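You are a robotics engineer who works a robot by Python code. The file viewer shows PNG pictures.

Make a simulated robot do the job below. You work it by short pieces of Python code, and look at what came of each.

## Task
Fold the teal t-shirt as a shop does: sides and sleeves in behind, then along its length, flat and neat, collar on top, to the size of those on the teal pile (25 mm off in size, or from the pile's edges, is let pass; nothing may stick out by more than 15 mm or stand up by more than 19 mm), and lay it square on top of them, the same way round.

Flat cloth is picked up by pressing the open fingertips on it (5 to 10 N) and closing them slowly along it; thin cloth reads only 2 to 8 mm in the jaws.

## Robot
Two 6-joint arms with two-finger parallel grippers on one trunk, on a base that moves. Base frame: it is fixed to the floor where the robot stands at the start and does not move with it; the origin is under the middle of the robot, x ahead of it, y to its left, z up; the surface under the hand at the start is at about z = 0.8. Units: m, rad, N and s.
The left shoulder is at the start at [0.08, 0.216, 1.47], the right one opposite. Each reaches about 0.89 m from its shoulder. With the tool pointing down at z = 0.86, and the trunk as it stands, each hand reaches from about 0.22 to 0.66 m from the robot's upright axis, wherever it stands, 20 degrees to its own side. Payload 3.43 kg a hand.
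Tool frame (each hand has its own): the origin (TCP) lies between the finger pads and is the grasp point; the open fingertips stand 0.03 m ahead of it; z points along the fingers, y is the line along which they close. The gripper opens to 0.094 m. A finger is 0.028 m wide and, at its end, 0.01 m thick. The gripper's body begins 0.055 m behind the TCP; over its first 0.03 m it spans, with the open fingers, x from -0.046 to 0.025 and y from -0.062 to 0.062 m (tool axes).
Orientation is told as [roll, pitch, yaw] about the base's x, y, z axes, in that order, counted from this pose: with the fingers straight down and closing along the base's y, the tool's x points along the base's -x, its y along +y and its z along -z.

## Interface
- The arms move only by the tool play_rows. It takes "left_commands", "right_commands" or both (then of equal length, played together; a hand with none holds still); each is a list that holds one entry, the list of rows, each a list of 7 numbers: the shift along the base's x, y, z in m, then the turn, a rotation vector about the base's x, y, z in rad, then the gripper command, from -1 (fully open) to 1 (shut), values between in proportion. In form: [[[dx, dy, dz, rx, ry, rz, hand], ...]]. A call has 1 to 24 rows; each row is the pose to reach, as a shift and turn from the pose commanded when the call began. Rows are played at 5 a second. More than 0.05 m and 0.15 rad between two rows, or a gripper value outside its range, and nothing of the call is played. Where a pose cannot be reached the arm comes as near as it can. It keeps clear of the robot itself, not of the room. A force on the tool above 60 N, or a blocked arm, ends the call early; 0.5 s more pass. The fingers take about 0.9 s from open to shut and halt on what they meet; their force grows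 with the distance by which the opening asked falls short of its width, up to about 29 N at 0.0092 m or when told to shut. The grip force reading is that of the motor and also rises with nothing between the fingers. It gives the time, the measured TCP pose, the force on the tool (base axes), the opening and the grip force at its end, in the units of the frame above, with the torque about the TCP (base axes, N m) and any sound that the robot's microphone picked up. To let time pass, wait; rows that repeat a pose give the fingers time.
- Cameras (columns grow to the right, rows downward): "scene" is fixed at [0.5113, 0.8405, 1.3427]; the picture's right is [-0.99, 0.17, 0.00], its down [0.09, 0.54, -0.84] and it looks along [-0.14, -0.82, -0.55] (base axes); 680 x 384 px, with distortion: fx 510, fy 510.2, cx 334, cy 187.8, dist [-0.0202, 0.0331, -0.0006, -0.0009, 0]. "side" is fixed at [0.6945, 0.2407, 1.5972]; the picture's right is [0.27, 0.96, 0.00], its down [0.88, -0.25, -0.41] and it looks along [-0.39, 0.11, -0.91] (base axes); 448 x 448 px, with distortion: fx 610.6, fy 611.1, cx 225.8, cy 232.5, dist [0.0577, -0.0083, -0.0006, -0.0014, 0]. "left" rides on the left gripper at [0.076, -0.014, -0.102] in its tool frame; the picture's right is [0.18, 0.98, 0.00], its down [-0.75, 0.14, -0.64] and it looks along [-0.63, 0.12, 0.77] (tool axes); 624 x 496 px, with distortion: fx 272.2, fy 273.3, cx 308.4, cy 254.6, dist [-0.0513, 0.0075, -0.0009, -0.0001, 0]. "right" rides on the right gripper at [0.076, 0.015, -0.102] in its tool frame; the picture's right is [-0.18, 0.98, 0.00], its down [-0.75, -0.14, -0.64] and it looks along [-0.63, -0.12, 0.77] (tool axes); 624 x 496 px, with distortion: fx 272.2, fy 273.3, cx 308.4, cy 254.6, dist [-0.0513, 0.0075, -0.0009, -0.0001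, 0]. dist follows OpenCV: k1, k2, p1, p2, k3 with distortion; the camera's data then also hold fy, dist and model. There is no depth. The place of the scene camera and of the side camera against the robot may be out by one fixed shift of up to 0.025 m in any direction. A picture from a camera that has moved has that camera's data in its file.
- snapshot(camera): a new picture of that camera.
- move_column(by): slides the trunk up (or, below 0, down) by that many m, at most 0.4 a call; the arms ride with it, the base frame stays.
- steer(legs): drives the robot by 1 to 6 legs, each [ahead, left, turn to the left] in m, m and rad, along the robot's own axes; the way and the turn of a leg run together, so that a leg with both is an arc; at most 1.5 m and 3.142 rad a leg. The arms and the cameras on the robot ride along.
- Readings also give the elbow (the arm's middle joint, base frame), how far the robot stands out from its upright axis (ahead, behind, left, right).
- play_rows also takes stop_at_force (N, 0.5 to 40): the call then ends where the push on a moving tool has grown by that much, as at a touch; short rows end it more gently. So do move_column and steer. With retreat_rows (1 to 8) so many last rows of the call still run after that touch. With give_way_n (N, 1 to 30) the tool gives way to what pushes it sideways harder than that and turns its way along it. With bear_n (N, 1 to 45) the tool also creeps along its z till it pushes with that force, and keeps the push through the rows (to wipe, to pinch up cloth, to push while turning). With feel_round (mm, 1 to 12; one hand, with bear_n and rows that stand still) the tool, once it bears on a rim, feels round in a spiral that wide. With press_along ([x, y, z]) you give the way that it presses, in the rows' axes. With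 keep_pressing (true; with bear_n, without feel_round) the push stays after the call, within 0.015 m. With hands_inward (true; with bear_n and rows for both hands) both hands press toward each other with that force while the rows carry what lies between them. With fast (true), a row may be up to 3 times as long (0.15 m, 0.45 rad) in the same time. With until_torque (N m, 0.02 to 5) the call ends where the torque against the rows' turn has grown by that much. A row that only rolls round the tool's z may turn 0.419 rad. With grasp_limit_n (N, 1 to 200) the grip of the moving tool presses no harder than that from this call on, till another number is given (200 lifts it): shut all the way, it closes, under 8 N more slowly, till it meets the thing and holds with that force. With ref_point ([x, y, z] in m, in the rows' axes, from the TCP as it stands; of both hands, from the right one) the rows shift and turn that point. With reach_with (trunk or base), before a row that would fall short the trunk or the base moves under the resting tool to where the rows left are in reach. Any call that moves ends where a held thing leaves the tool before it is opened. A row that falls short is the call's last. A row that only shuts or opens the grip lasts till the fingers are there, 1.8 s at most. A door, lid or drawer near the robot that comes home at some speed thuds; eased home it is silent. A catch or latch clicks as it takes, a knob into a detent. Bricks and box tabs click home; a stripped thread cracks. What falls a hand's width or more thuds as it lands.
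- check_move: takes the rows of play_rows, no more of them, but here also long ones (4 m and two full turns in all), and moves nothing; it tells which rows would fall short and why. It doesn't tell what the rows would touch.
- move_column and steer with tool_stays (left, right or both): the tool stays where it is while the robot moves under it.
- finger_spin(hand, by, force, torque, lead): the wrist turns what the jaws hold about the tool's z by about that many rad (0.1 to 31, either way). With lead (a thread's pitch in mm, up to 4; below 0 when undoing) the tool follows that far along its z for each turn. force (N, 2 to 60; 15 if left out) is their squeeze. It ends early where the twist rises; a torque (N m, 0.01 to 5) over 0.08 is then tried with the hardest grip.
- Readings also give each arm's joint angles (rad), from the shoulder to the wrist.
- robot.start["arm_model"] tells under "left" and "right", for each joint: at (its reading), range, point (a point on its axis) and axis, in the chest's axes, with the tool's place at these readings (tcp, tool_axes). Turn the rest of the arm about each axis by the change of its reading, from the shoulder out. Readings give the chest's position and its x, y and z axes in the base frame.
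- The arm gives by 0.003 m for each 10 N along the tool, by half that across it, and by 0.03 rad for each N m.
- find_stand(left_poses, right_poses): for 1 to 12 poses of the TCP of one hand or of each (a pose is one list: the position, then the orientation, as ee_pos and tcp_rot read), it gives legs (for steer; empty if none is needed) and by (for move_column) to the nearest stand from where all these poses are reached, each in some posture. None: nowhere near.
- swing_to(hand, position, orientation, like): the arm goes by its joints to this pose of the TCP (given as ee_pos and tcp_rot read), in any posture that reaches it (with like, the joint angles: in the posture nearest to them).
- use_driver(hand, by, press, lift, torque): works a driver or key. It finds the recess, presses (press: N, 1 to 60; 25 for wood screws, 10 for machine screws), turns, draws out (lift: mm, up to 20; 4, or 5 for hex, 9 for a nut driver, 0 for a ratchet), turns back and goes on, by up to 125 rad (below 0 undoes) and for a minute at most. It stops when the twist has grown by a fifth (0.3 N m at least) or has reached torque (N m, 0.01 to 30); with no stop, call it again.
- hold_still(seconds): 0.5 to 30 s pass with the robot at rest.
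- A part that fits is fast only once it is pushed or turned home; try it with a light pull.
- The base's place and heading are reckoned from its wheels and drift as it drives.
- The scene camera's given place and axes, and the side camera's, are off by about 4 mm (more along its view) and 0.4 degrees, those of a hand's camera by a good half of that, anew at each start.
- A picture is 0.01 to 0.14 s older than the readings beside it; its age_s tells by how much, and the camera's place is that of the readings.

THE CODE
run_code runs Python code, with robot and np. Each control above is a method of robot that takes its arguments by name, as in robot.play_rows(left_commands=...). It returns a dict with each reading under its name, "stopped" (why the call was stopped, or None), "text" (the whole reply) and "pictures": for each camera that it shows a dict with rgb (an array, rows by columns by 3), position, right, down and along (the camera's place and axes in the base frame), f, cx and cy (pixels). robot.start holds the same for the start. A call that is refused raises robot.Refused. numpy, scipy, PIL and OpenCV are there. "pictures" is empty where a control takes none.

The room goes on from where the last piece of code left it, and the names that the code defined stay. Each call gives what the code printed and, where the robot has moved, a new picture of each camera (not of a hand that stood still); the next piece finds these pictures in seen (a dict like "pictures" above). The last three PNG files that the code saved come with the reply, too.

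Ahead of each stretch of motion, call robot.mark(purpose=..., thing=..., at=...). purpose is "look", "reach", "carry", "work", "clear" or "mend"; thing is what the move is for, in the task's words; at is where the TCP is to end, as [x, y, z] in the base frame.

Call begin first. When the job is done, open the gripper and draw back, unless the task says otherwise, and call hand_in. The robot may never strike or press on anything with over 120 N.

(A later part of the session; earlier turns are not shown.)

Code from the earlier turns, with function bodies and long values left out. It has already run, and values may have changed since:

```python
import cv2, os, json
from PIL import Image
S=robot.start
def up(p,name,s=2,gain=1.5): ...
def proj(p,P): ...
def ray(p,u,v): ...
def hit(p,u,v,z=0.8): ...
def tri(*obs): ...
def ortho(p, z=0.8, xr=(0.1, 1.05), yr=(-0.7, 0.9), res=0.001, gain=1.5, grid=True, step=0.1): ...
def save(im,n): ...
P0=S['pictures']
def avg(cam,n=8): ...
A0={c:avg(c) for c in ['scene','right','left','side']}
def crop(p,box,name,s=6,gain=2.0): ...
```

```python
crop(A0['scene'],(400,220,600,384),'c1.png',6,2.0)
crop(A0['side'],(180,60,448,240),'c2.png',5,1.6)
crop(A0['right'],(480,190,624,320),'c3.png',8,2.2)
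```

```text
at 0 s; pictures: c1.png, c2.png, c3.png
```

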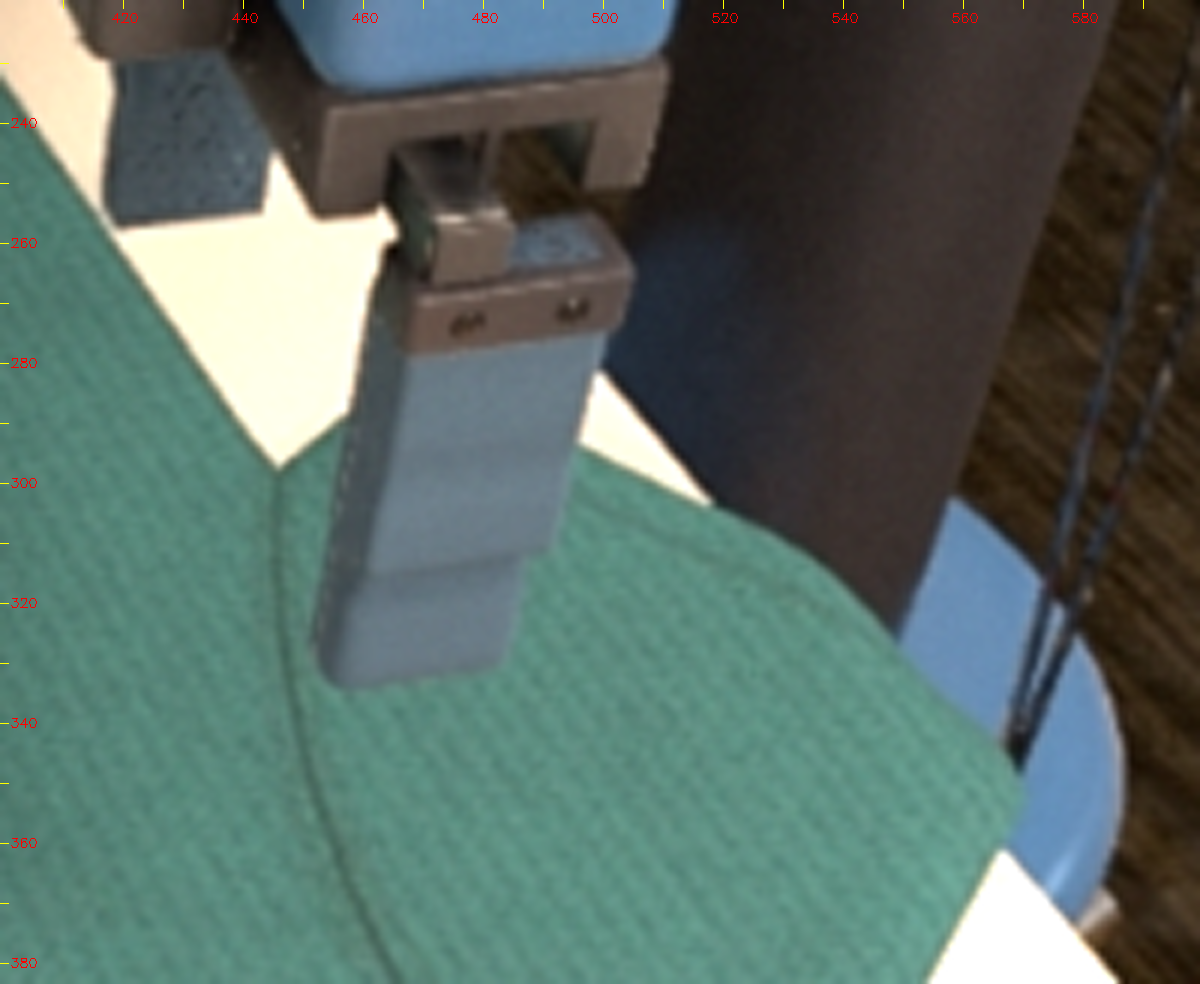

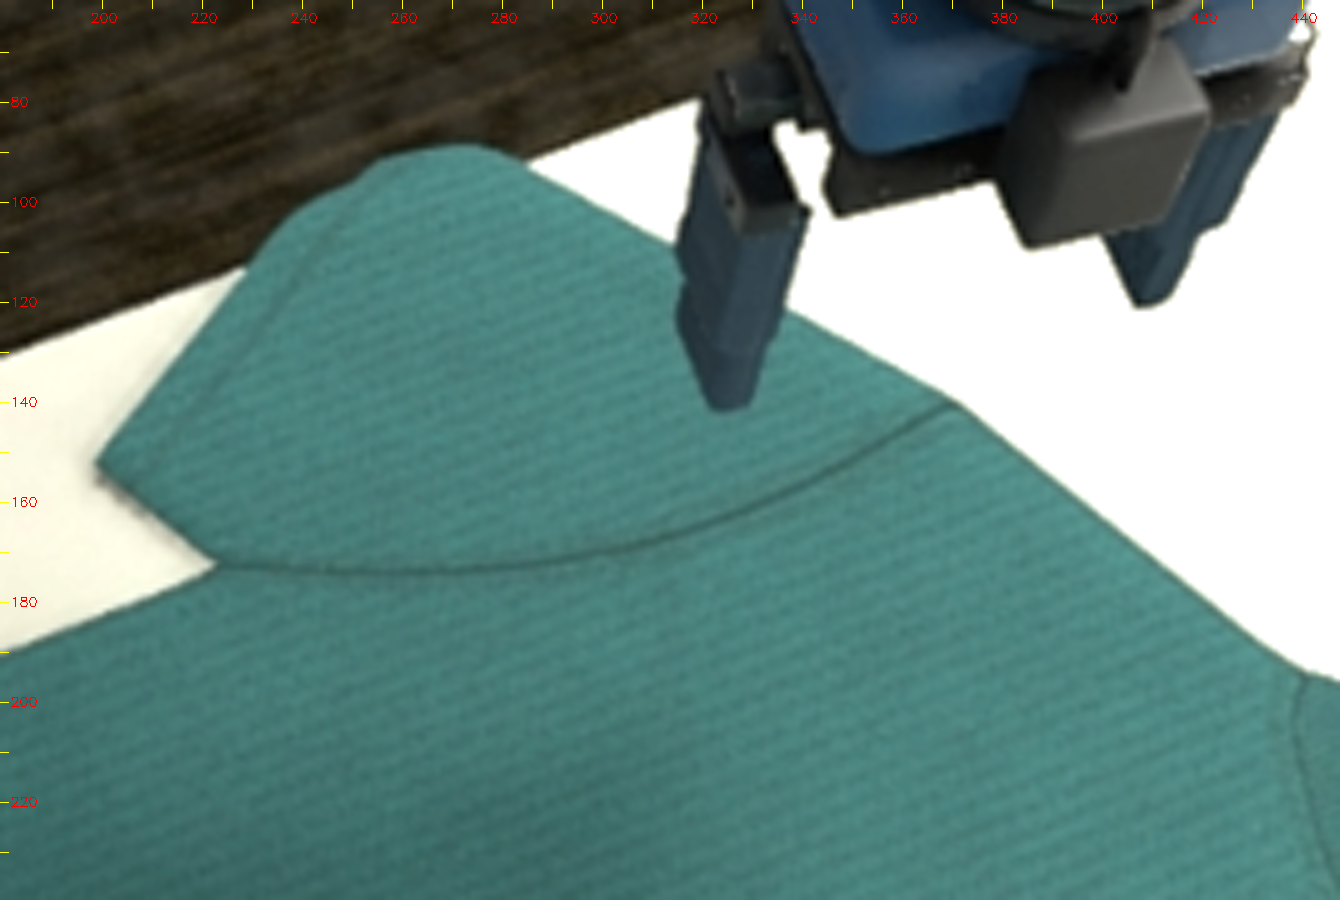

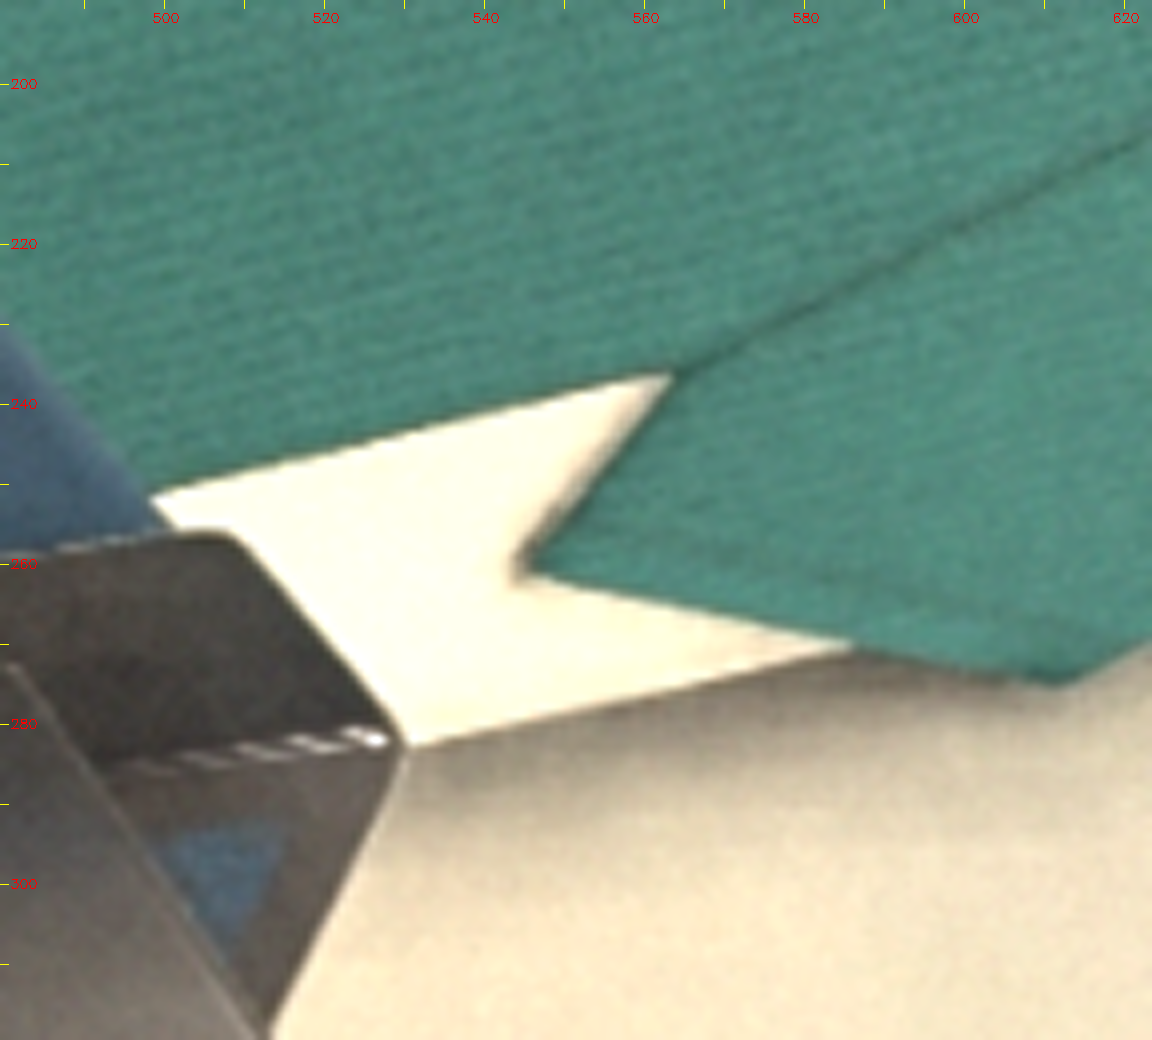

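```python
from scipy.optimize import least_squares
from scipy.spatial.transform import Rotation as Rot
def adj(p,sh,rv):
    q=dict(p);R=Rot.from_rotvec(rv).as_matrix()
    q['position']=np.array(p['position'])+sh
    for k in('right','down','along'): q[k]=R@np.array(p[k])
    return q
L=np.array(S['left_ee_pos']);Rr=np.array(S['right_ee_pos'])
known=[('scene',L+[0.014,-0.047,-0.03],(417.5,257)),('scene',L+[-0.014,-0.047,-0.03],(443,254.7)),
('scene',L+[0.014,0.057,-0.03],(455.5,334.7)),('scene',L+[-0.014,0.057,-0.03],(483,331)),
('scene',Rr+[-0.014,0.057,-0.03],(259,111.5)),
('side',L+[0.014,-0.052,-0.03],(324.7,141.8)),('side',L+[0.014,0.052,-0.03],(409.5,120.8))]
crop(A0['left'],(0,0,460,340),'c1.png',3,1.8)
crop(A0['side'],(0,280,100,400),'c2.png',8,1.8)
crop(A0['scene'],(60,130,380,230),'c3.png',5,1.8)
for c,X,uv in known: print(c,np.round(proj(A0[c],X),1),uv)
```

```text
scene [407.7 265.6] (417.5, 257)
scene [433.3 262.5] (443, 254.7)
scene [441.6 344.3] (455.5, 334.7)
scene [471.7 340. ] (483, 331)
scene [251.2 115.5] (259, 111.5)
side [324.9 155.4] (324.7, 141.8)
side [408.3 134.4] (409.5, 120.8)
at 0 s; pictures: c1.png, c2.png, c3.png
```

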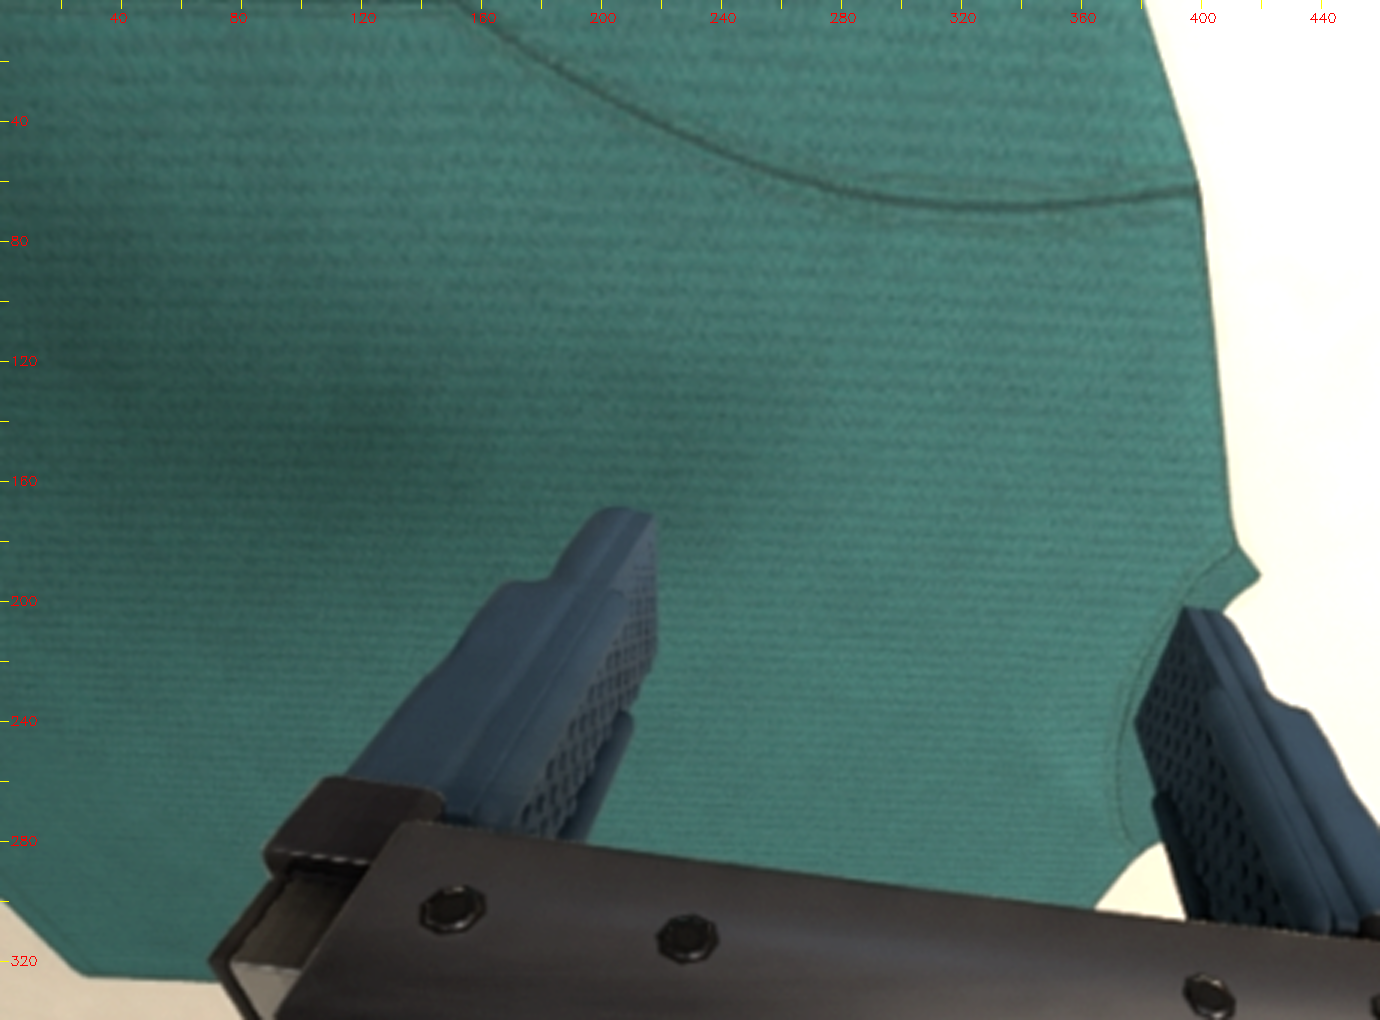

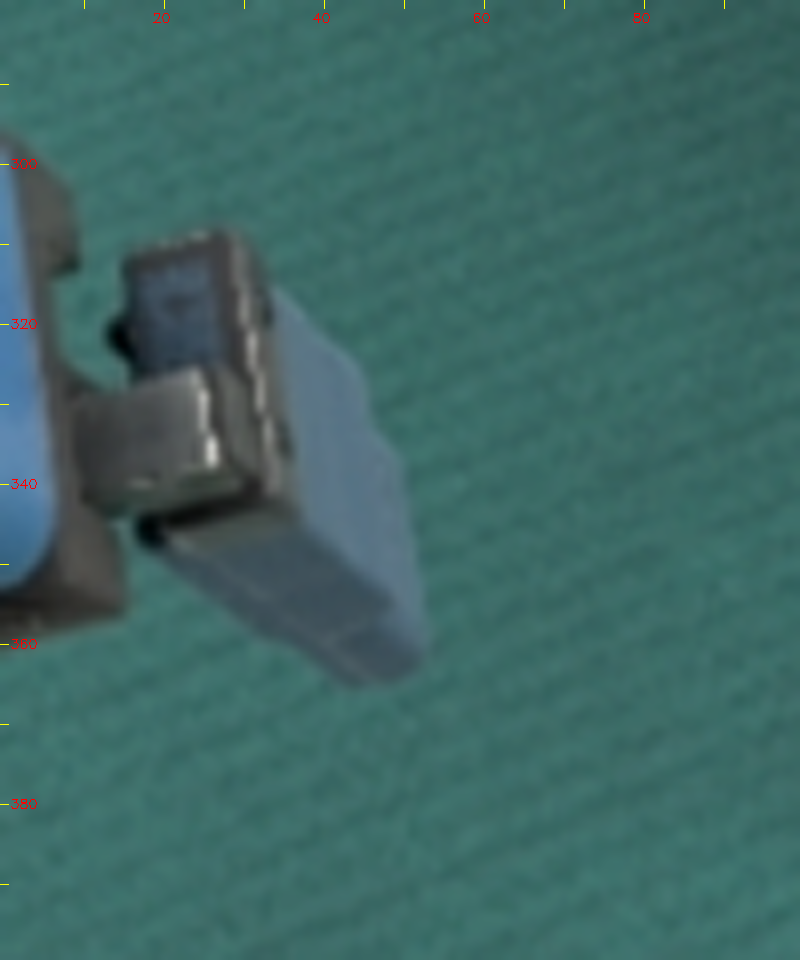

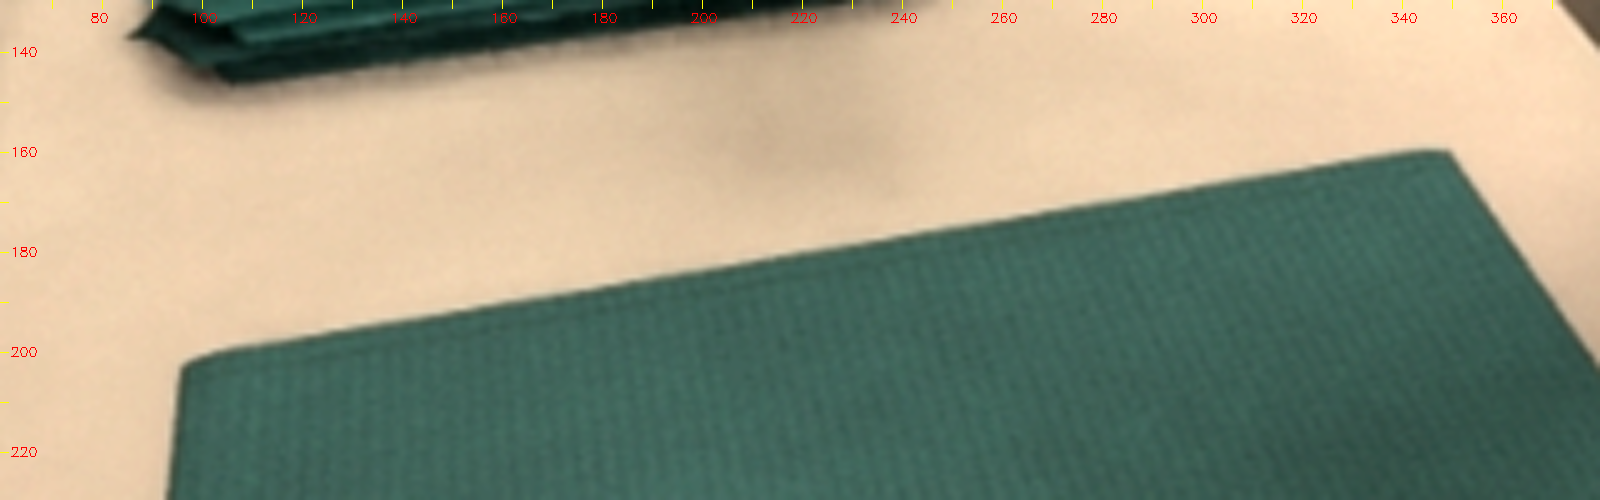

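```python
known.append(('side',Rr+[0.014,0.052,-0.03],(48,365)))
shared={'armpit':[('scene',445.7,297.7),('side',223,172.7),('left',151,1)],
'shoulder':[('side',370.7,140),('left',398.7,62.5)],
'neck':[('side',440.7,194.3),('left',411.5,181.5)],
'farhem':[('scene',95.7,203),('left',27.5,325)]}
cams=['scene','side','left','right']
def unpack(x):
    sh=x[0:3];C={}
    for i,c in enumerate(cams):
        e=x[3+6*i:6+6*i];rv=x[6+6*i:9+6*i]
        C[c]=adj(A0[c],(sh if i<2 else 0)+e,rv)
    return C
def res(x):
    C=unpack(x);r=list(x[0:3]/0.015)
    for i,c in enumerate(cams):
        r+=list(x[3+6*i:6+6*i]/(0.004 if i<2 else 0.002));r+=list(x[6+6*i:9+6*i]/(0.005 if i<2 else 0.003))
    for c,X,uv in known: r+=list((np.array(proj(C[c],X))-uv)/1.0)
    z=x[27]
    for j,(n,obs) in enumerate(shared.items()):
        X=[x[28+2*j],x[29+2*j],z]
        for c,u,v in obs: r+=list((np.array(proj(C[c],X))-(u,v))/1.0)
    return np.array(r)
x0=np.zeros(36);x0[27]=0.8
for j,(n,obs) in enumerate(shared.items()): x0[28+2*j:30+2*j]=hit(A0[obs[0][0]],*obs[0][1:])[:2]
sol=least_squares(res,x0);print(np.round(sol.x,4));print(np.round(sol.fun,1))
C0=unpack(sol.x)
CAL={c:((sol.x[0:3] if i<2 else 0)+sol.x[3+6*i:6+6*i],sol.x[6+6*i:9+6*i]) for i,c in enumerate(cams[:2])}
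def cal(c,p): return adj(p,*CAL[c]) if c in CAL else p
zc=sol.x[27]
a=hit(C0['scene'],95.7,203,zc);b=hit(C0['scene'],349.5,159.7,zc);ap=hit(C0['side'],223,172.7,zc);fa=hit(C0['right'],564,236,zc)
print(a,b,ap,fa)
for d in (a-b,fa-ap): print(np.linalg.norm(d),np.degrees(np.arctan2(d[1],d[0])))
for d in (ap-b,fa-a): print(np.linalg.norm(d),np.degrees(np.arctan2(d[1],d[0]))-90)
print(tri((C0['scene'],182.5,98.5),(C0['right'],69.5,281.5)))
```

```text
[ 1.210e-02  9.000e-04 -3.800e-03 -6.000e-04  3.100e-03 -6.000e-04
 -2.000e-04 -4.600e-03 -2.200e-03  1.400e-03 -3.100e-03  4.000e-04
 -3.900e-03 -2.500e-03  2.000e-03 -1.500e-03  1.000e-03  1.400e-03
  1.000e-03  1.000e-03  5.000e-04 -0.000e+00  0.000e+00  0.000e+00
 -0.000e+00 -0.000e+00 -0.000e+00  8.001e-01  2.773e-01  3.532e-01
  2.824e-01  5.832e-01  3.964e-01  6.466e-01  8.271e-01  9.200e-03]
[ 0.8  0.1 -0.3 -0.1  0.8 -0.2 -0.  -0.9 -0.4  0.4 -0.8  0.1 -0.8 -0.5
  0.4 -0.7  0.5  0.7  0.3  0.3  0.2 -0.   0.   0.  -0.  -0.  -0.   0.8
  0.9  0.6  0.1 -1.4  0.   0.9 -0.7 -0.7 -0.2  1.  -0.2 -0.4 -0.1 -0.5
  0.1 -0.6  0.6  0.4  0.7 -0.1 -0.6 -0.2 -0.2  0.1  0.1 -0.4 -0.2  0.3
  0.4  0.2 -0.6  0.4  0.3]
[0.82715993 0.01133565 0.8001305 ] [ 0.33561336 -0.06058936  0.8001305 ] [0.2760047  0.35301416 0.8001305 ] [0.7688713  0.42281321 0.8001305 ]
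0.4967808710407488 8.324665838071962
0.49778448114671836 8.060542891730053
0.41787685428783256 8.201015771277469
0.4155855388516561 8.062697090010545
(array([ 0.69521025, -0.38931837,  0.82497572]), [np.float64(0.0010187242725741273), np.float64(0.0010187242725742303)])
at 0 s; pictures: none, as the robot has not moved
```

```python
TH=np.radians(8.17);eu=np.array([np.cos(TH),np.sin(TH),0]);ev=np.array([-np.sin(TH),np.cos(TH),0]);ez=np.array([0,0,1.])
def W(u,v,z): return u*eu+v*ev+z*ez
def T(P): P=np.asarray(P);return np.array([P@eu,P@ev,P[2]])
def orthoT(p,z=0.8,ur=(0.1,1.0),vr=(-0.75,0.75),res=0.001,gain=1.7,step=0.05,marks=(),grid=True):
    us=np.arange(ur[1],ur[0],-res);vs=np.arange(vr[1],vr[0],-res)
    V,U=np.meshgrid(vs,us);P=U[...,None]*eu+V[...,None]*ev+z*ez
    u,v=proj(p,P)
    im=cv2.remap(p['rgb'],u.astype(np.float32),v.astype(np.float32),cv2.INTER_CUBIC)
    im=np.clip(im.astype(float)*gain,0,255).astype(np.uint8)
    if not grid: return im
    ov=im.copy()
    for x in np.arange(np.ceil(ur[0]/step)*step,ur[1],step):
        r=int(round((ur[1]-x)/res));cv2.line(ov,(0,r),(im.shape[1],r),(255,255,0),1)
        for q in(im,ov):cv2.putText(q,'%.2f'%x,(2,r-2),0,0.4,(255,0,0),1)
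    for y in np.arange(np.ceil(vr[0]/step)*step,vr[1],step):
        c=int(round((vr[1]-y)/res));cv2.line(ov,(c,0),(c,im.shape[0]),(255,255,0),1)
        for q in(im,ov):cv2.putText(q,'%.2f'%y,(c+2,12),0,0.4,(255,0,0),1)
    im=cv2.addWeighted(im,0.78,ov,0.22,0)
    for m in marks: cv2.drawMarker(im,(int(round((vr[1]-m[1])/res)),int(round((ur[1]-m[0])/res))),(255,0,255),0,12,1)
    return im
for n,P in [('farhem',a),('nearhem',b),('armpit',ap),('fararmpit',fa),('shoulder',hit(C0['left'],398.7,62.5)),('neck',hit(C0['left'],411.5,181.5)),('collartip',hit(C0['left'],420,191.5)),('collartip2',hit(C0['left'],386,280.5)),('cuff',hit(C0['side'],198.5,152,0.805)),('farcuff',hit(C0['right'],545,261,0.805)),('fartip',hit(C0['right'],612,275)),('edge',hit(C0['side'],228.5,113)),('edge',hit(C0['side'],285,92)),('faredge',hit(C0['right'],586,270.5)),('faredge',hit(C0['right'],531,283))]:
    print(n,np.round(T(P),4))
save(orthoT(C0['scene'],0.828,(0.5,1.0),(-0.7,-0.25),0.0005,2.0),'c1.png')
save(orthoT(C0['right'],0.828,(0.5,1.0),(-0.7,-0.25),0.0005,2.0),'c2.png')
save(np.vstack([orthoT(C0['scene'],0.8,res=0.0012),orthoT(C0['left'],0.8,res=0.0012)]),'c3.png')
```

```text
farhem [ 0.8204 -0.1063  0.8001]
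nearhem [ 0.3236 -0.1077  0.8001]
armpit [0.3234 0.3102 0.8001]
fararmpit [0.8212 0.3093 0.8001]
shoulder [0.3623 0.5372 0.8   ]
neck [0.4838 0.5833 0.8   ]
collartip [0.4967 0.5982 0.8   ]
collartip2 [0.6573 0.5904 0.8   ]
cuff [0.2787 0.2898 0.805 ]
farcuff [0.8645 0.2864 0.805 ]
fartip [0.9533 0.4246 0.8   ]
edge [0.2303 0.3605 0.8   ]
edge [0.2306 0.4578 0.8   ]
faredge [0.9225 0.371  0.8   ]
faredge [0.9227 0.2772 0.8   ]
at 0 s; pictures: c1.png, c2.png, c3.png
```

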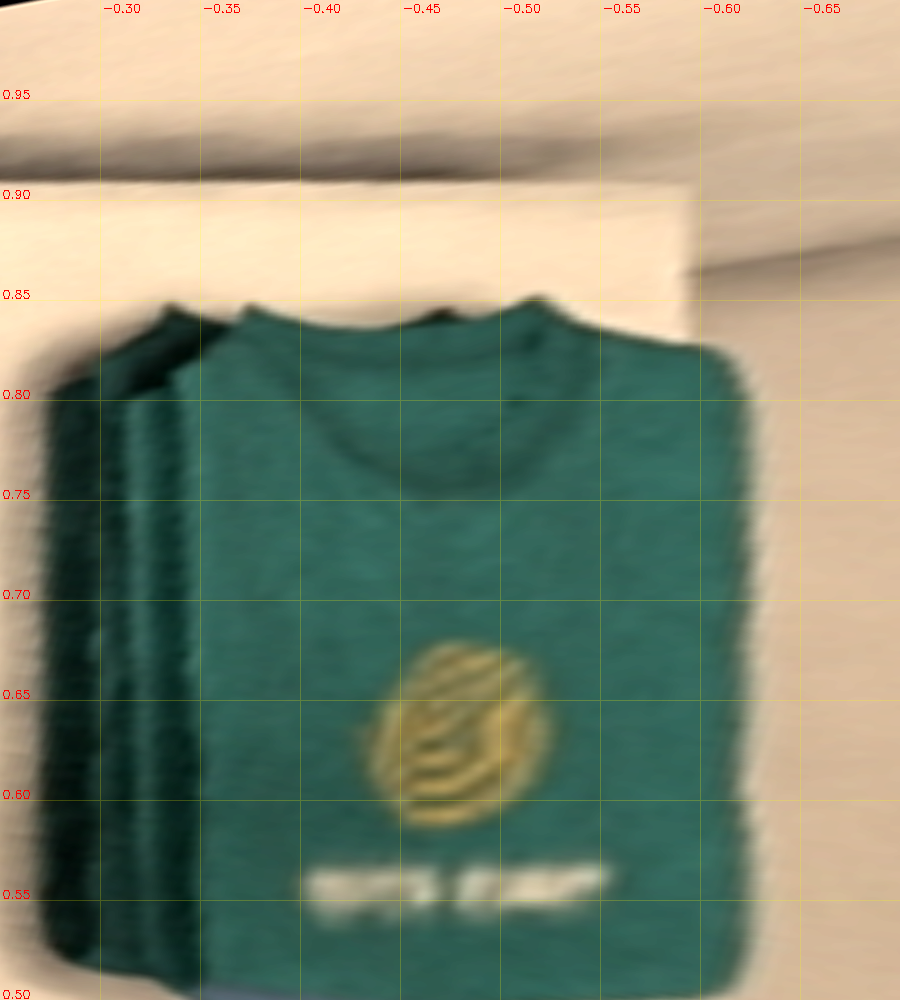

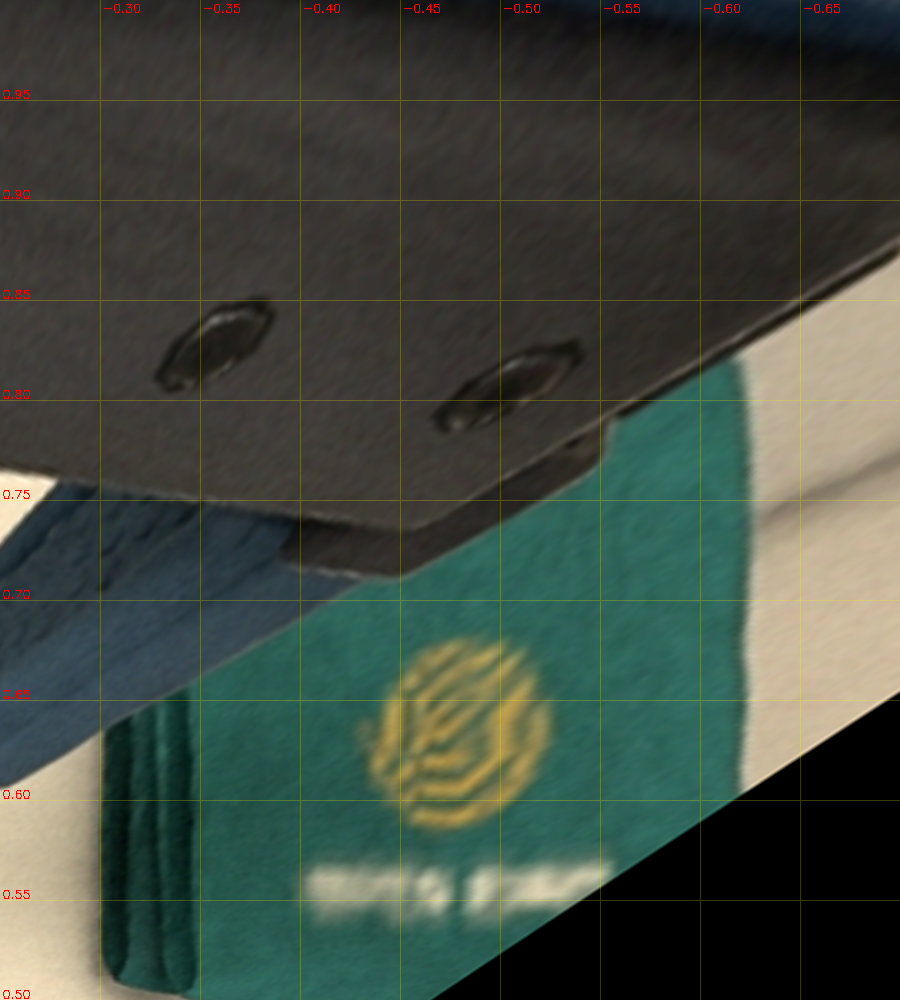

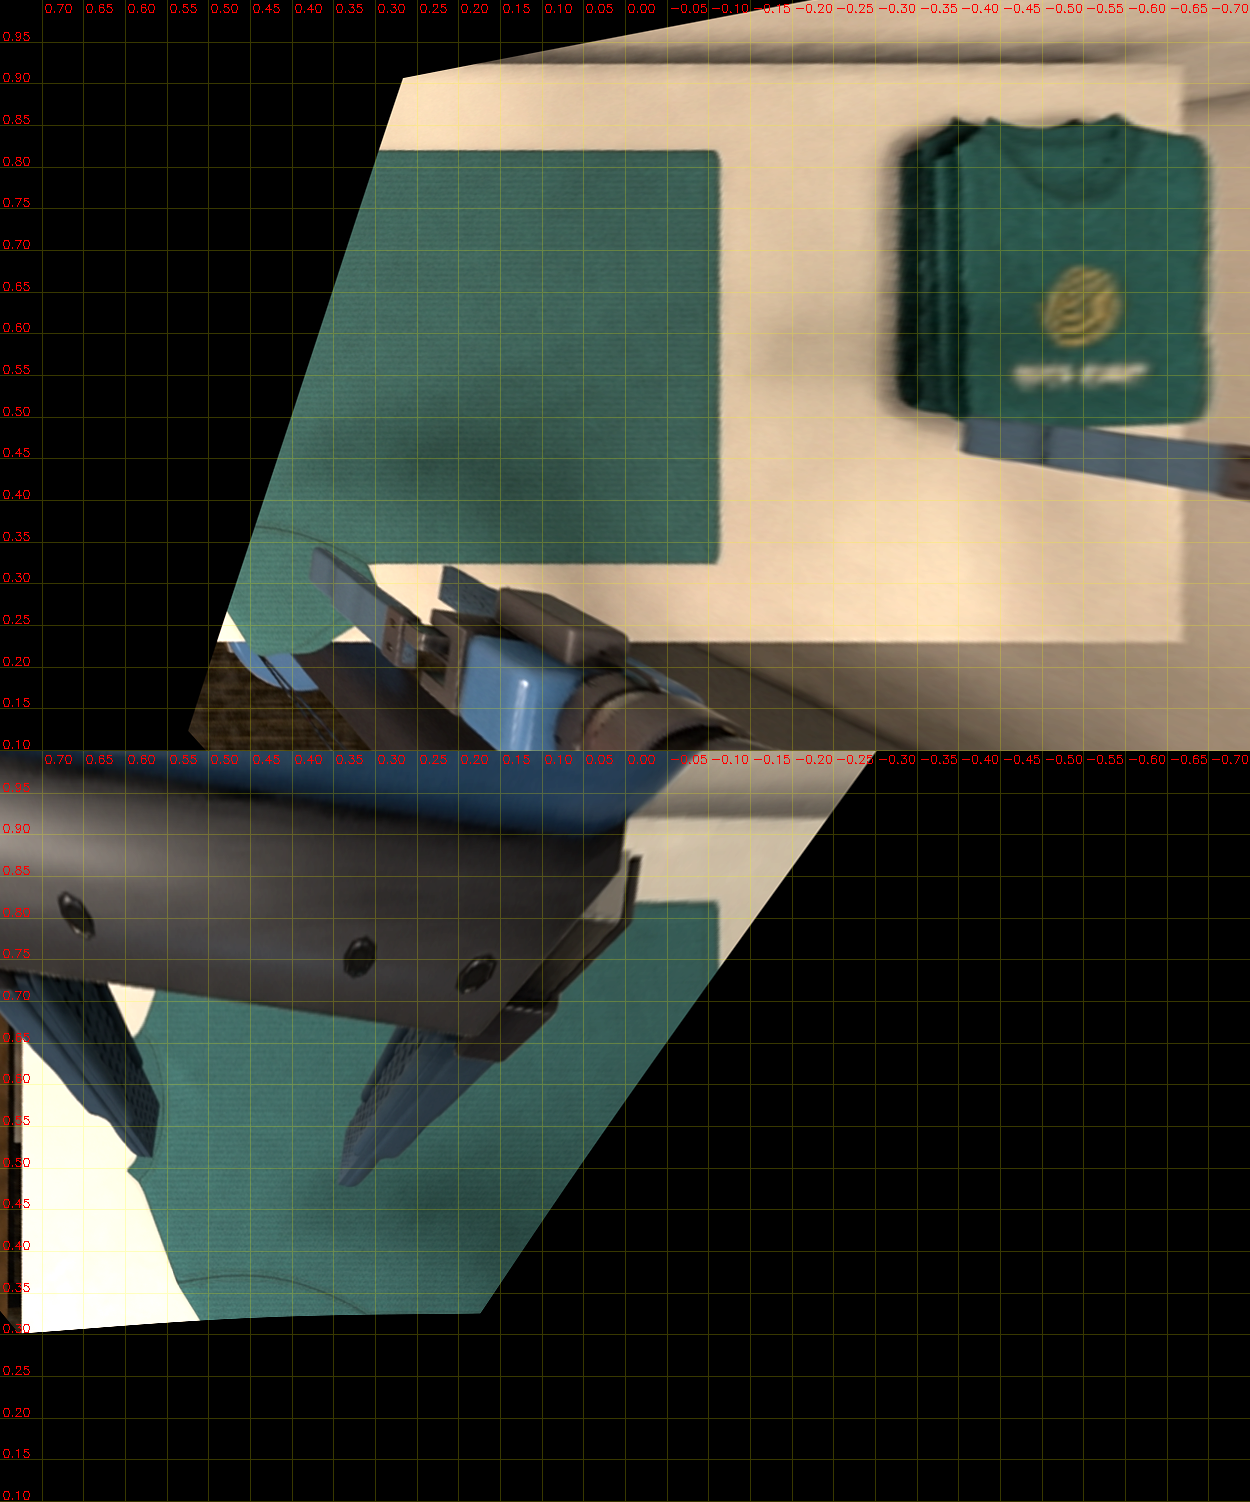

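```python
from scipy.spatial.transform import Slerp
from scipy.interpolate import CubicSpline
LAST=dict(S)
def g(w): return float(np.clip(1-2*w/0.094,-1,1))
def ori(yawT,tu=0.,tv=0.):
    # yaw in table frame (deg); tu: fingers point toward +u (deg); tv: fingers point toward +v (deg)
    return Rot.from_rotvec(-np.radians(tu)*ev+np.radians(tv)*eu)*Rot.from_rotvec(ez*(np.radians(yawT)+TH))
def cur(h): return np.array(LAST[h+'_ee_pos']),Rot.from_euler('xyz',LAST[h+'_tcp_rot'])
OFF=np.zeros(3)   # reckoned minus true place of the robot
def rows(h,poses):
    p0,R0=cur(h);out=[]
    for (P,R,w) in poses:
        out.append([*map(float,np.asarray(P)-p0),*map(float,(R*R0.inv()).as_rotvec()),g(w)])
    return [out]
def ease(n,a=0.5):
    t=np.arange(1,n+1)/n; return (1-a)*t+a*(1-np.cos(np.pi*t))/2
def line(h,P,R,w,n,w0=None,arc=0.,a=0.7):
    p0,R0=cur(h);w0=LAST[h+'_gripper_width'] if w0 is None else w0
    rv=(R*R0.inv()).as_rotvec()
    return [(p0+(P-p0)*s+ez*arc*4*s*(1-s),Rot.from_rotvec(rv*s)*R0,w0+(w-w0)*s) for s in ease(n,a)]
def show(r):
    print('stopped',r['stopped'],'t',r.get('time'))
    for h in('left','right'):
        print(h,'uvz',np.round(T(r[h+'_ee_pos']),4),'rot',np.round(np.degrees(r[h+'_tcp_rot']),1),'F',r[h+'_contact_force'],'w',r[h+'_gripper_width'],'gf',r[h+'_grip_force'],'elb',np.round(T(r[h+'_elbow']),3),'q',r[h+'_joint angles'])
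    print('chest',r['chest position'],'base',r['robot x, y, heading'])
def play(l=None,r=None,full=False,**kw):
    global LAST
    a={}
    if l is not None:a['left_commands']=rows('left',l)
    if r is not None:a['right_commands']=rows('right',r)
    res=robot.play_rows(**a,**kw);LAST={**LAST,**res}
    if full: print(res['text'])
    show(LAST);return res
def check(l=None,r=None):
    a={}
    if l is not None:a['left_commands']=rows('left',l)
    if r is not None:a['right_commands']=rows('right',r)
    print(robot.check_move(**a)['text'])
# pinch places, near side
nL=np.array([0.5165,-0.856]);E=np.array([0.243,0.4653]);OP=0.044
Lopen=E+(0.013+OP/2)*nL;Lshut=E+(0.013+OP-0.002)*nL
nR=np.array([0.574,0.819]);K=np.array([0.324,-0.111])
Ropen=K+[0.012,0.011]+(0.005+OP/2)*nR;Rshut=K+[0.012,0.011]+(0.005+OP-0.002)*nR
print(Lopen,Lshut,Ropen,Rshut)
def foldarc(A,uedge,y0,y1,n,zt=0.832,zend=0.845,k=0.95,delta=0.011,dv=0.):
    ul=2*uedge-A[0]-np.sign(uedge-A[0])*delta;r=abs(uedge-A[0]);out=[]
    for s in ease(n,0.5):
        th=np.pi*s;c=(1-np.cos(th))/2
        out.append((W(A[0]+(ul-A[0])*c,A[1]+dv*np.sin(th),zt+(zend-zt)*c+k*r*np.sin(th)**1.2),ori(y0+(y1-y0)*s),0.))
    return out
l=[(W(*Lopen,0.89),ori(31),OP),(W(*Lshut,0.832),ori(31),0)]+foldarc(Lshut,0.436,31,140,12)
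r=[(W(*Ropen,0.89),ori(-35),OP),(W(*Rshut,0.832),ori(-35),0)]+foldarc(Rshut,0.436,-35,-135,12)
check(l,r)
```

```text
[0.2610775 0.43534  ] [0.2714075 0.41822  ] [ 0.351498 -0.077887] [ 0.362978 -0.061507]
left hand would fall short: row 2, 3, 4 (row 2: the arm would meet the robot's body; short by 0.035 m and 0.0 rad; another posture of the arm reaches the last pose; with reach_with the robot looks for a place from which the rows are in reach)
at 0 s; pictures: scene, side
```

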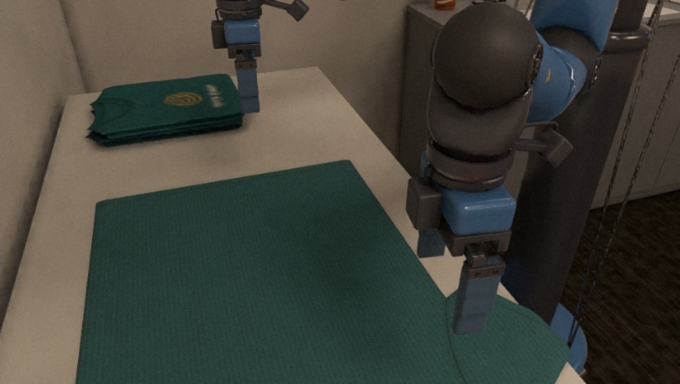

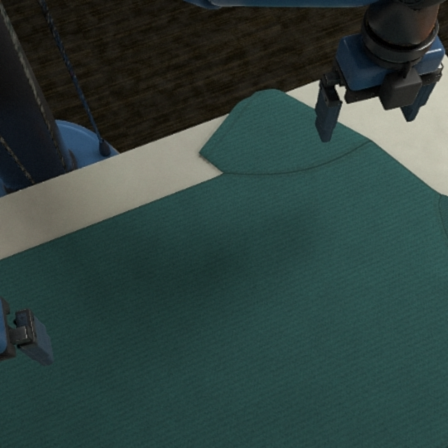

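```python
def pl(ps): return [[*map(float,P),*map(float,R.as_euler('xyz'))] for P,R,w in ps]
def fs(l=None,r=None):
    a={}
    if l is not None:a['left_poses']=pl(l)
    if r is not None:a['right_poses']=pl(r)
    q=robot.find_stand(**a);print(q['text'] if isinstance(q,dict) and 'text' in q else q);return q
q=fs(l[:2]+l[3::2],r[:2]+r[3::2])
print({k:v for k,v in q.items() if k!='pictures'})
AM=S['arm_model']
def fk(h,q):
    m=AM[h];Tm=np.eye(4);pts=[]
    for i in range(7):
        p=np.array(m['point'][i]);pts.append(Tm[:3,:3]@p+Tm[:3,3])
        ax=np.array(m['axis'][i])
        if np.linalg.norm(ax)<0.5: continue
        R=Rot.from_rotvec(ax/np.linalg.norm(ax)*(q[i]-m['at'][i])).as_matrix()
        M=np.eye(4);M[:3,:3]=R;M[:3,3]=p-R@p;Tm=Tm@M
    return Tm[:3,:3]@np.array(m['tcp'])+Tm[:3,3],Tm[:3,:3]@np.array(m['tool_axes']).T,pts
NOM=np.diag([-1.,1,-1])
def ik(h,P,R,stand,q0):
    # stand=(u,v,heading in table frame deg, chest z)
    c=W(stand[0],stand[1],stand[3]);Rc=Rot.from_rotvec(ez*(np.radians(stand[2])+TH)).as_matrix()
    Pt=Rc.T@(P-c);Rt=Rc.T@R.as_matrix()@NOM;idx=[0,1,3,4,5,6]
    lo=np.array([AM[h]['range'][i][0] for i in idx]);hi=np.array([AM[h]['range'][i][1] for i in idx])
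    def f(x):
        q=np.zeros(7);q[idx]=x;p,Rr_,_=fk(h,q)
        return np.r_[(p-Pt),0.2*Rot.from_matrix(Rr_@Rt.T).as_rotvec()]
    s=least_squares(f,np.clip(np.array(q0)[idx],lo+1e-3,hi-1e-3),bounds=(lo,hi))
    q=np.zeros(7);q[idx]=s.x;pts=[T(Rc@p+c) for p in fk(h,q)[2]]
    return q,np.linalg.norm(s.fun),pts
def trace(h,ps,stand,q0=None,pr=True):
    q=np.array(LAST[h+'_joint angles'] if q0 is None else q0);out=[]
    for P,R,w in ps:
        st=stand(len(out)) if callable(stand) else stand
        q,e,pts=ik(h,P,R,st,q);out.append((q,e,pts))
        if pr: print(h[0],np.round(T(P),3),'q',np.round(np.degrees(q[[0,1,3,4,5,6]])).astype(int),'err %.3f'%e,'elb',np.round(pts[3],2))
    return out
_=trace('left',l,(0,0,-8.17,1.47));_=trace('right',r,(0,0,-8.17,1.47))
```

```text
legs: [[0.0, 0.225, 0.0]]
by: 0.0
{'stopped': None, 'text': 'legs: [[0.0, 0.225, 0.0]]\nby: 0.0', 'legs': [[0.0, 0.225, 0.0]], 'by': 0.0}
l [0.261 0.435 0.89 ] q [ 65 -12 107   0 -94 -26] err 0.000 elb [0.09 0.17 1.11]
l [0.271 0.418 0.832] q [ 61 -12  96   0 -84 -22] err 0.000 elb [0.08 0.17 1.11]
l [0.273 0.418 0.849] q [ 61 -13 100   0 -87 -16] err 0.000 elb [0.08 0.17 1.11]
l [0.282 0.418 0.878] q [ 60 -12 105   0 -92  -8] err 0.000 elb [0.08 0.17 1.11]
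l [0.301 0.418 0.915] q [ 57 -11 110   0 -99   4] err 0.000 elb [0.09 0.18 1.11]
l [0.334 0.418 0.953] q [  52   -6  112    0 -106   19] err 0.000 elb [0.11 0.2  1.11]
l [0.378 0.418 0.982] q [  47    0  111    0 -111   35] err 0.000 elb [0.14 0.22 1.11]
l [0.43  0.418 0.995] q [  42    7  105    0 -112   52] err 0.000 elb [0.18 0.25 1.11]
l [0.483 0.418 0.987] q [  38   13   95    0 -109   67] err 0.000 elb [0.21 0.26 1.13]
l [0.527 0.418 0.961] q [  36   19   83    0 -101   81] err 0.000 elb [0.24 0.27 1.14]
l [0.56  0.418 0.926] q [ 34  24  69   0 -92  93] err 0.000 elb [0.27 0.28 1.15]
l [0.579 0.418 0.89 ] q [ 33  29  55   0 -83 103] err 0.000 elb [0.3  0.29 1.17]
l [0.588 0.418 0.862] q [ 33  33  42   0 -75 110] err 0.000 elb [0.32 0.3  1.19]
l [0.59  0.418 0.845] q [ 32  36  32   0 -69 116] err 0.000 elb [0.33 0.3  1.2 ]
r [ 0.351 -0.078  0.89 ] q [-34  -3  98   0 -95  61] err 0.000 elb [ 0.06 -0.22  1.11]
r [ 0.363 -0.062  0.832] q [-36   1  83   0 -84  62] err 0.000 elb [ 0.09 -0.21  1.11]
r [ 0.364 -0.062  0.84 ] q [-36   1  84   0 -85  67] err 0.000 elb [ 0.09 -0.21  1.11]
r [ 0.367 -0.062  0.853] q [-35   1  87   0 -88  74] err 0.000 elb [ 0.09 -0.21  1.11]
r [ 0.376 -0.062  0.87 ] q [-35   2  89   0 -90  81] err 0.000 elb [ 0.09 -0.2   1.11]
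r [ 0.389 -0.062  0.887] q [-34   3  90   0 -93  90] err 0.000 elb [ 0.1  -0.2   1.11]
r [ 0.408 -0.062  0.901] q [-33   6  89   0 -95  99] err 0.000 elb [ 0.12 -0.19  1.11]
r [ 0.43  -0.062  0.908] q [-31   9  86   0 -96 108] err 0.000 elb [ 0.14 -0.19  1.12]
r [ 0.453 -0.062  0.905] q [-30  13  81   0 -94 118] err 0.000 elb [ 0.16 -0.18  1.13]
r [ 0.472 -0.062  0.895] q [-29  16  75   0 -91 127] err 0.000 elb [ 0.17 -0.18  1.13]
r [ 0.485 -0.062  0.88 ] q [-29  19  68   0 -87 136] err 0.000 elb [ 0.19 -0.17  1.14]
r [ 0.494 -0.062  0.865] q [-28  21  62   0 -83 143] err 0.000 elb [ 0.2  -0.17  1.14]
r [ 0.497 -0.062  0.852] q [-28  22  58   0 -80 150] err 0.000 elb [ 0.21 -0.17  1.15]
r [ 0.498 -0.062  0.845] q [-28  23  55   0 -78 155] err 0.000 elb [ 0.21 -0.17  1.15]
at 0 s; pictures: scene, side
```

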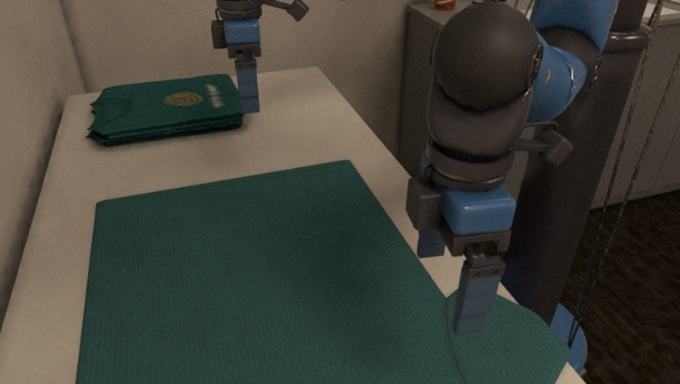

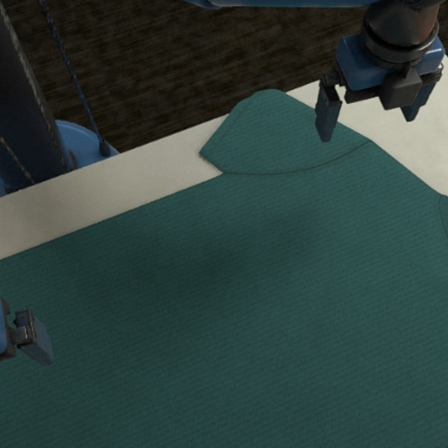

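```python
def axdist(p,u,v):
    o,d=ray(p,u,v);t=-(o[:2]@d[:2])/(d[:2]@d[:2]);P=o+t*d;return np.round(P,3),round(float(np.linalg.norm(P[:2])),3)
crop(A0['scene'],(380,0,680,384),'c1.png',3,3.0)
crop(A0['side'],(0,0,200,220),'c2.png',5,3.0)
for uv in [(500,280),(550,325),(584,222),(610,90),(648,35),(587,350),(558,302),(569,345),(598,230)]: print('scene',uv,axdist(C0['scene'],*uv))
for uv in [(5,0),(75,165),(40,80),(5,190),(118,152),(60,121),(105,150),(38,0)]: print('side',uv,axdist(C0['side'],*uv))
print('cable foot',tri((C0['scene'],569,346),(C0['side'],105,150)))
for z in (0.8,0.9,1.0,1.1): print(z,np.round(T(hit(C0['scene'],407,6,z)),2),np.round(T(hit(C0['scene'],437,27,z)),2))
print(np.round(T(hit(C0['scene'],592,210,0)),2),np.round(T(hit(C0['scene'],679,186,0)),2))
```

```text
scene (500, 280) (array([-0.026,  0.017,  0.47 ]), 0.031)
scene (550, 325) (array([-0.125,  0.11 ,  0.393]), 0.166)
scene (584, 222) (array([-0.124,  0.109,  0.702]), 0.166)
scene (610, 90) (array([-0.106,  0.088,  0.983]), 0.138)
scene (648, 35) (array([-0.126,  0.111,  1.086]), 0.168)
scene (587, 350) (array([-0.176,  0.186,  0.385]), 0.256)
scene (558, 302) (array([-0.125,  0.11 ,  0.471]), 0.167)
scene (569, 345) (array([-0.156,  0.153,  0.366]), 0.218)
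scene (598, 230) (array([-0.142,  0.133,  0.696]), 0.195)
side (5, 0) (array([-0.019,  0.111,  0.913]), 0.113)
side (75, 165) (array([-0.019,  0.103,  0.449]), 0.105)
side (40, 80) (array([-0.019,  0.109,  0.733]), 0.111)
side (5, 190) (array([ 0.017, -0.041,  0.474]), 0.045)
side (118, 152) (array([-0.011,  0.199,  0.473]), 0.199)
side (60, 121) (array([-0.019,  0.112,  0.609]), 0.114)
side (105, 150) (array([-0.015,  0.174,  0.484]), 0.175)
side (38, 0) (array([-0.018,  0.155,  0.903]), 0.156)
cable foot (array([-0.11892018,  0.16845607,  0.37233525]), [np.float64(0.025574176029037894), np.float64(0.025574176029037943)])
0.8 [-0.33 -1.24  0.8 ] [-0.31 -0.92  0.8 ]
0.9 [-0.15 -0.86  0.9 ] [-0.13 -0.61  0.9 ]
1.0 [ 0.03 -0.49  1.  ] [ 0.05 -0.3   1.  ]
1.1 [ 0.21 -0.12  1.1 ] [0.22 0.02 1.1 ]
[-1.02 -0.64  0.  ] [-1.56 -0.67  0.  ]
at 0 s; pictures: c1.png, c2.png
```

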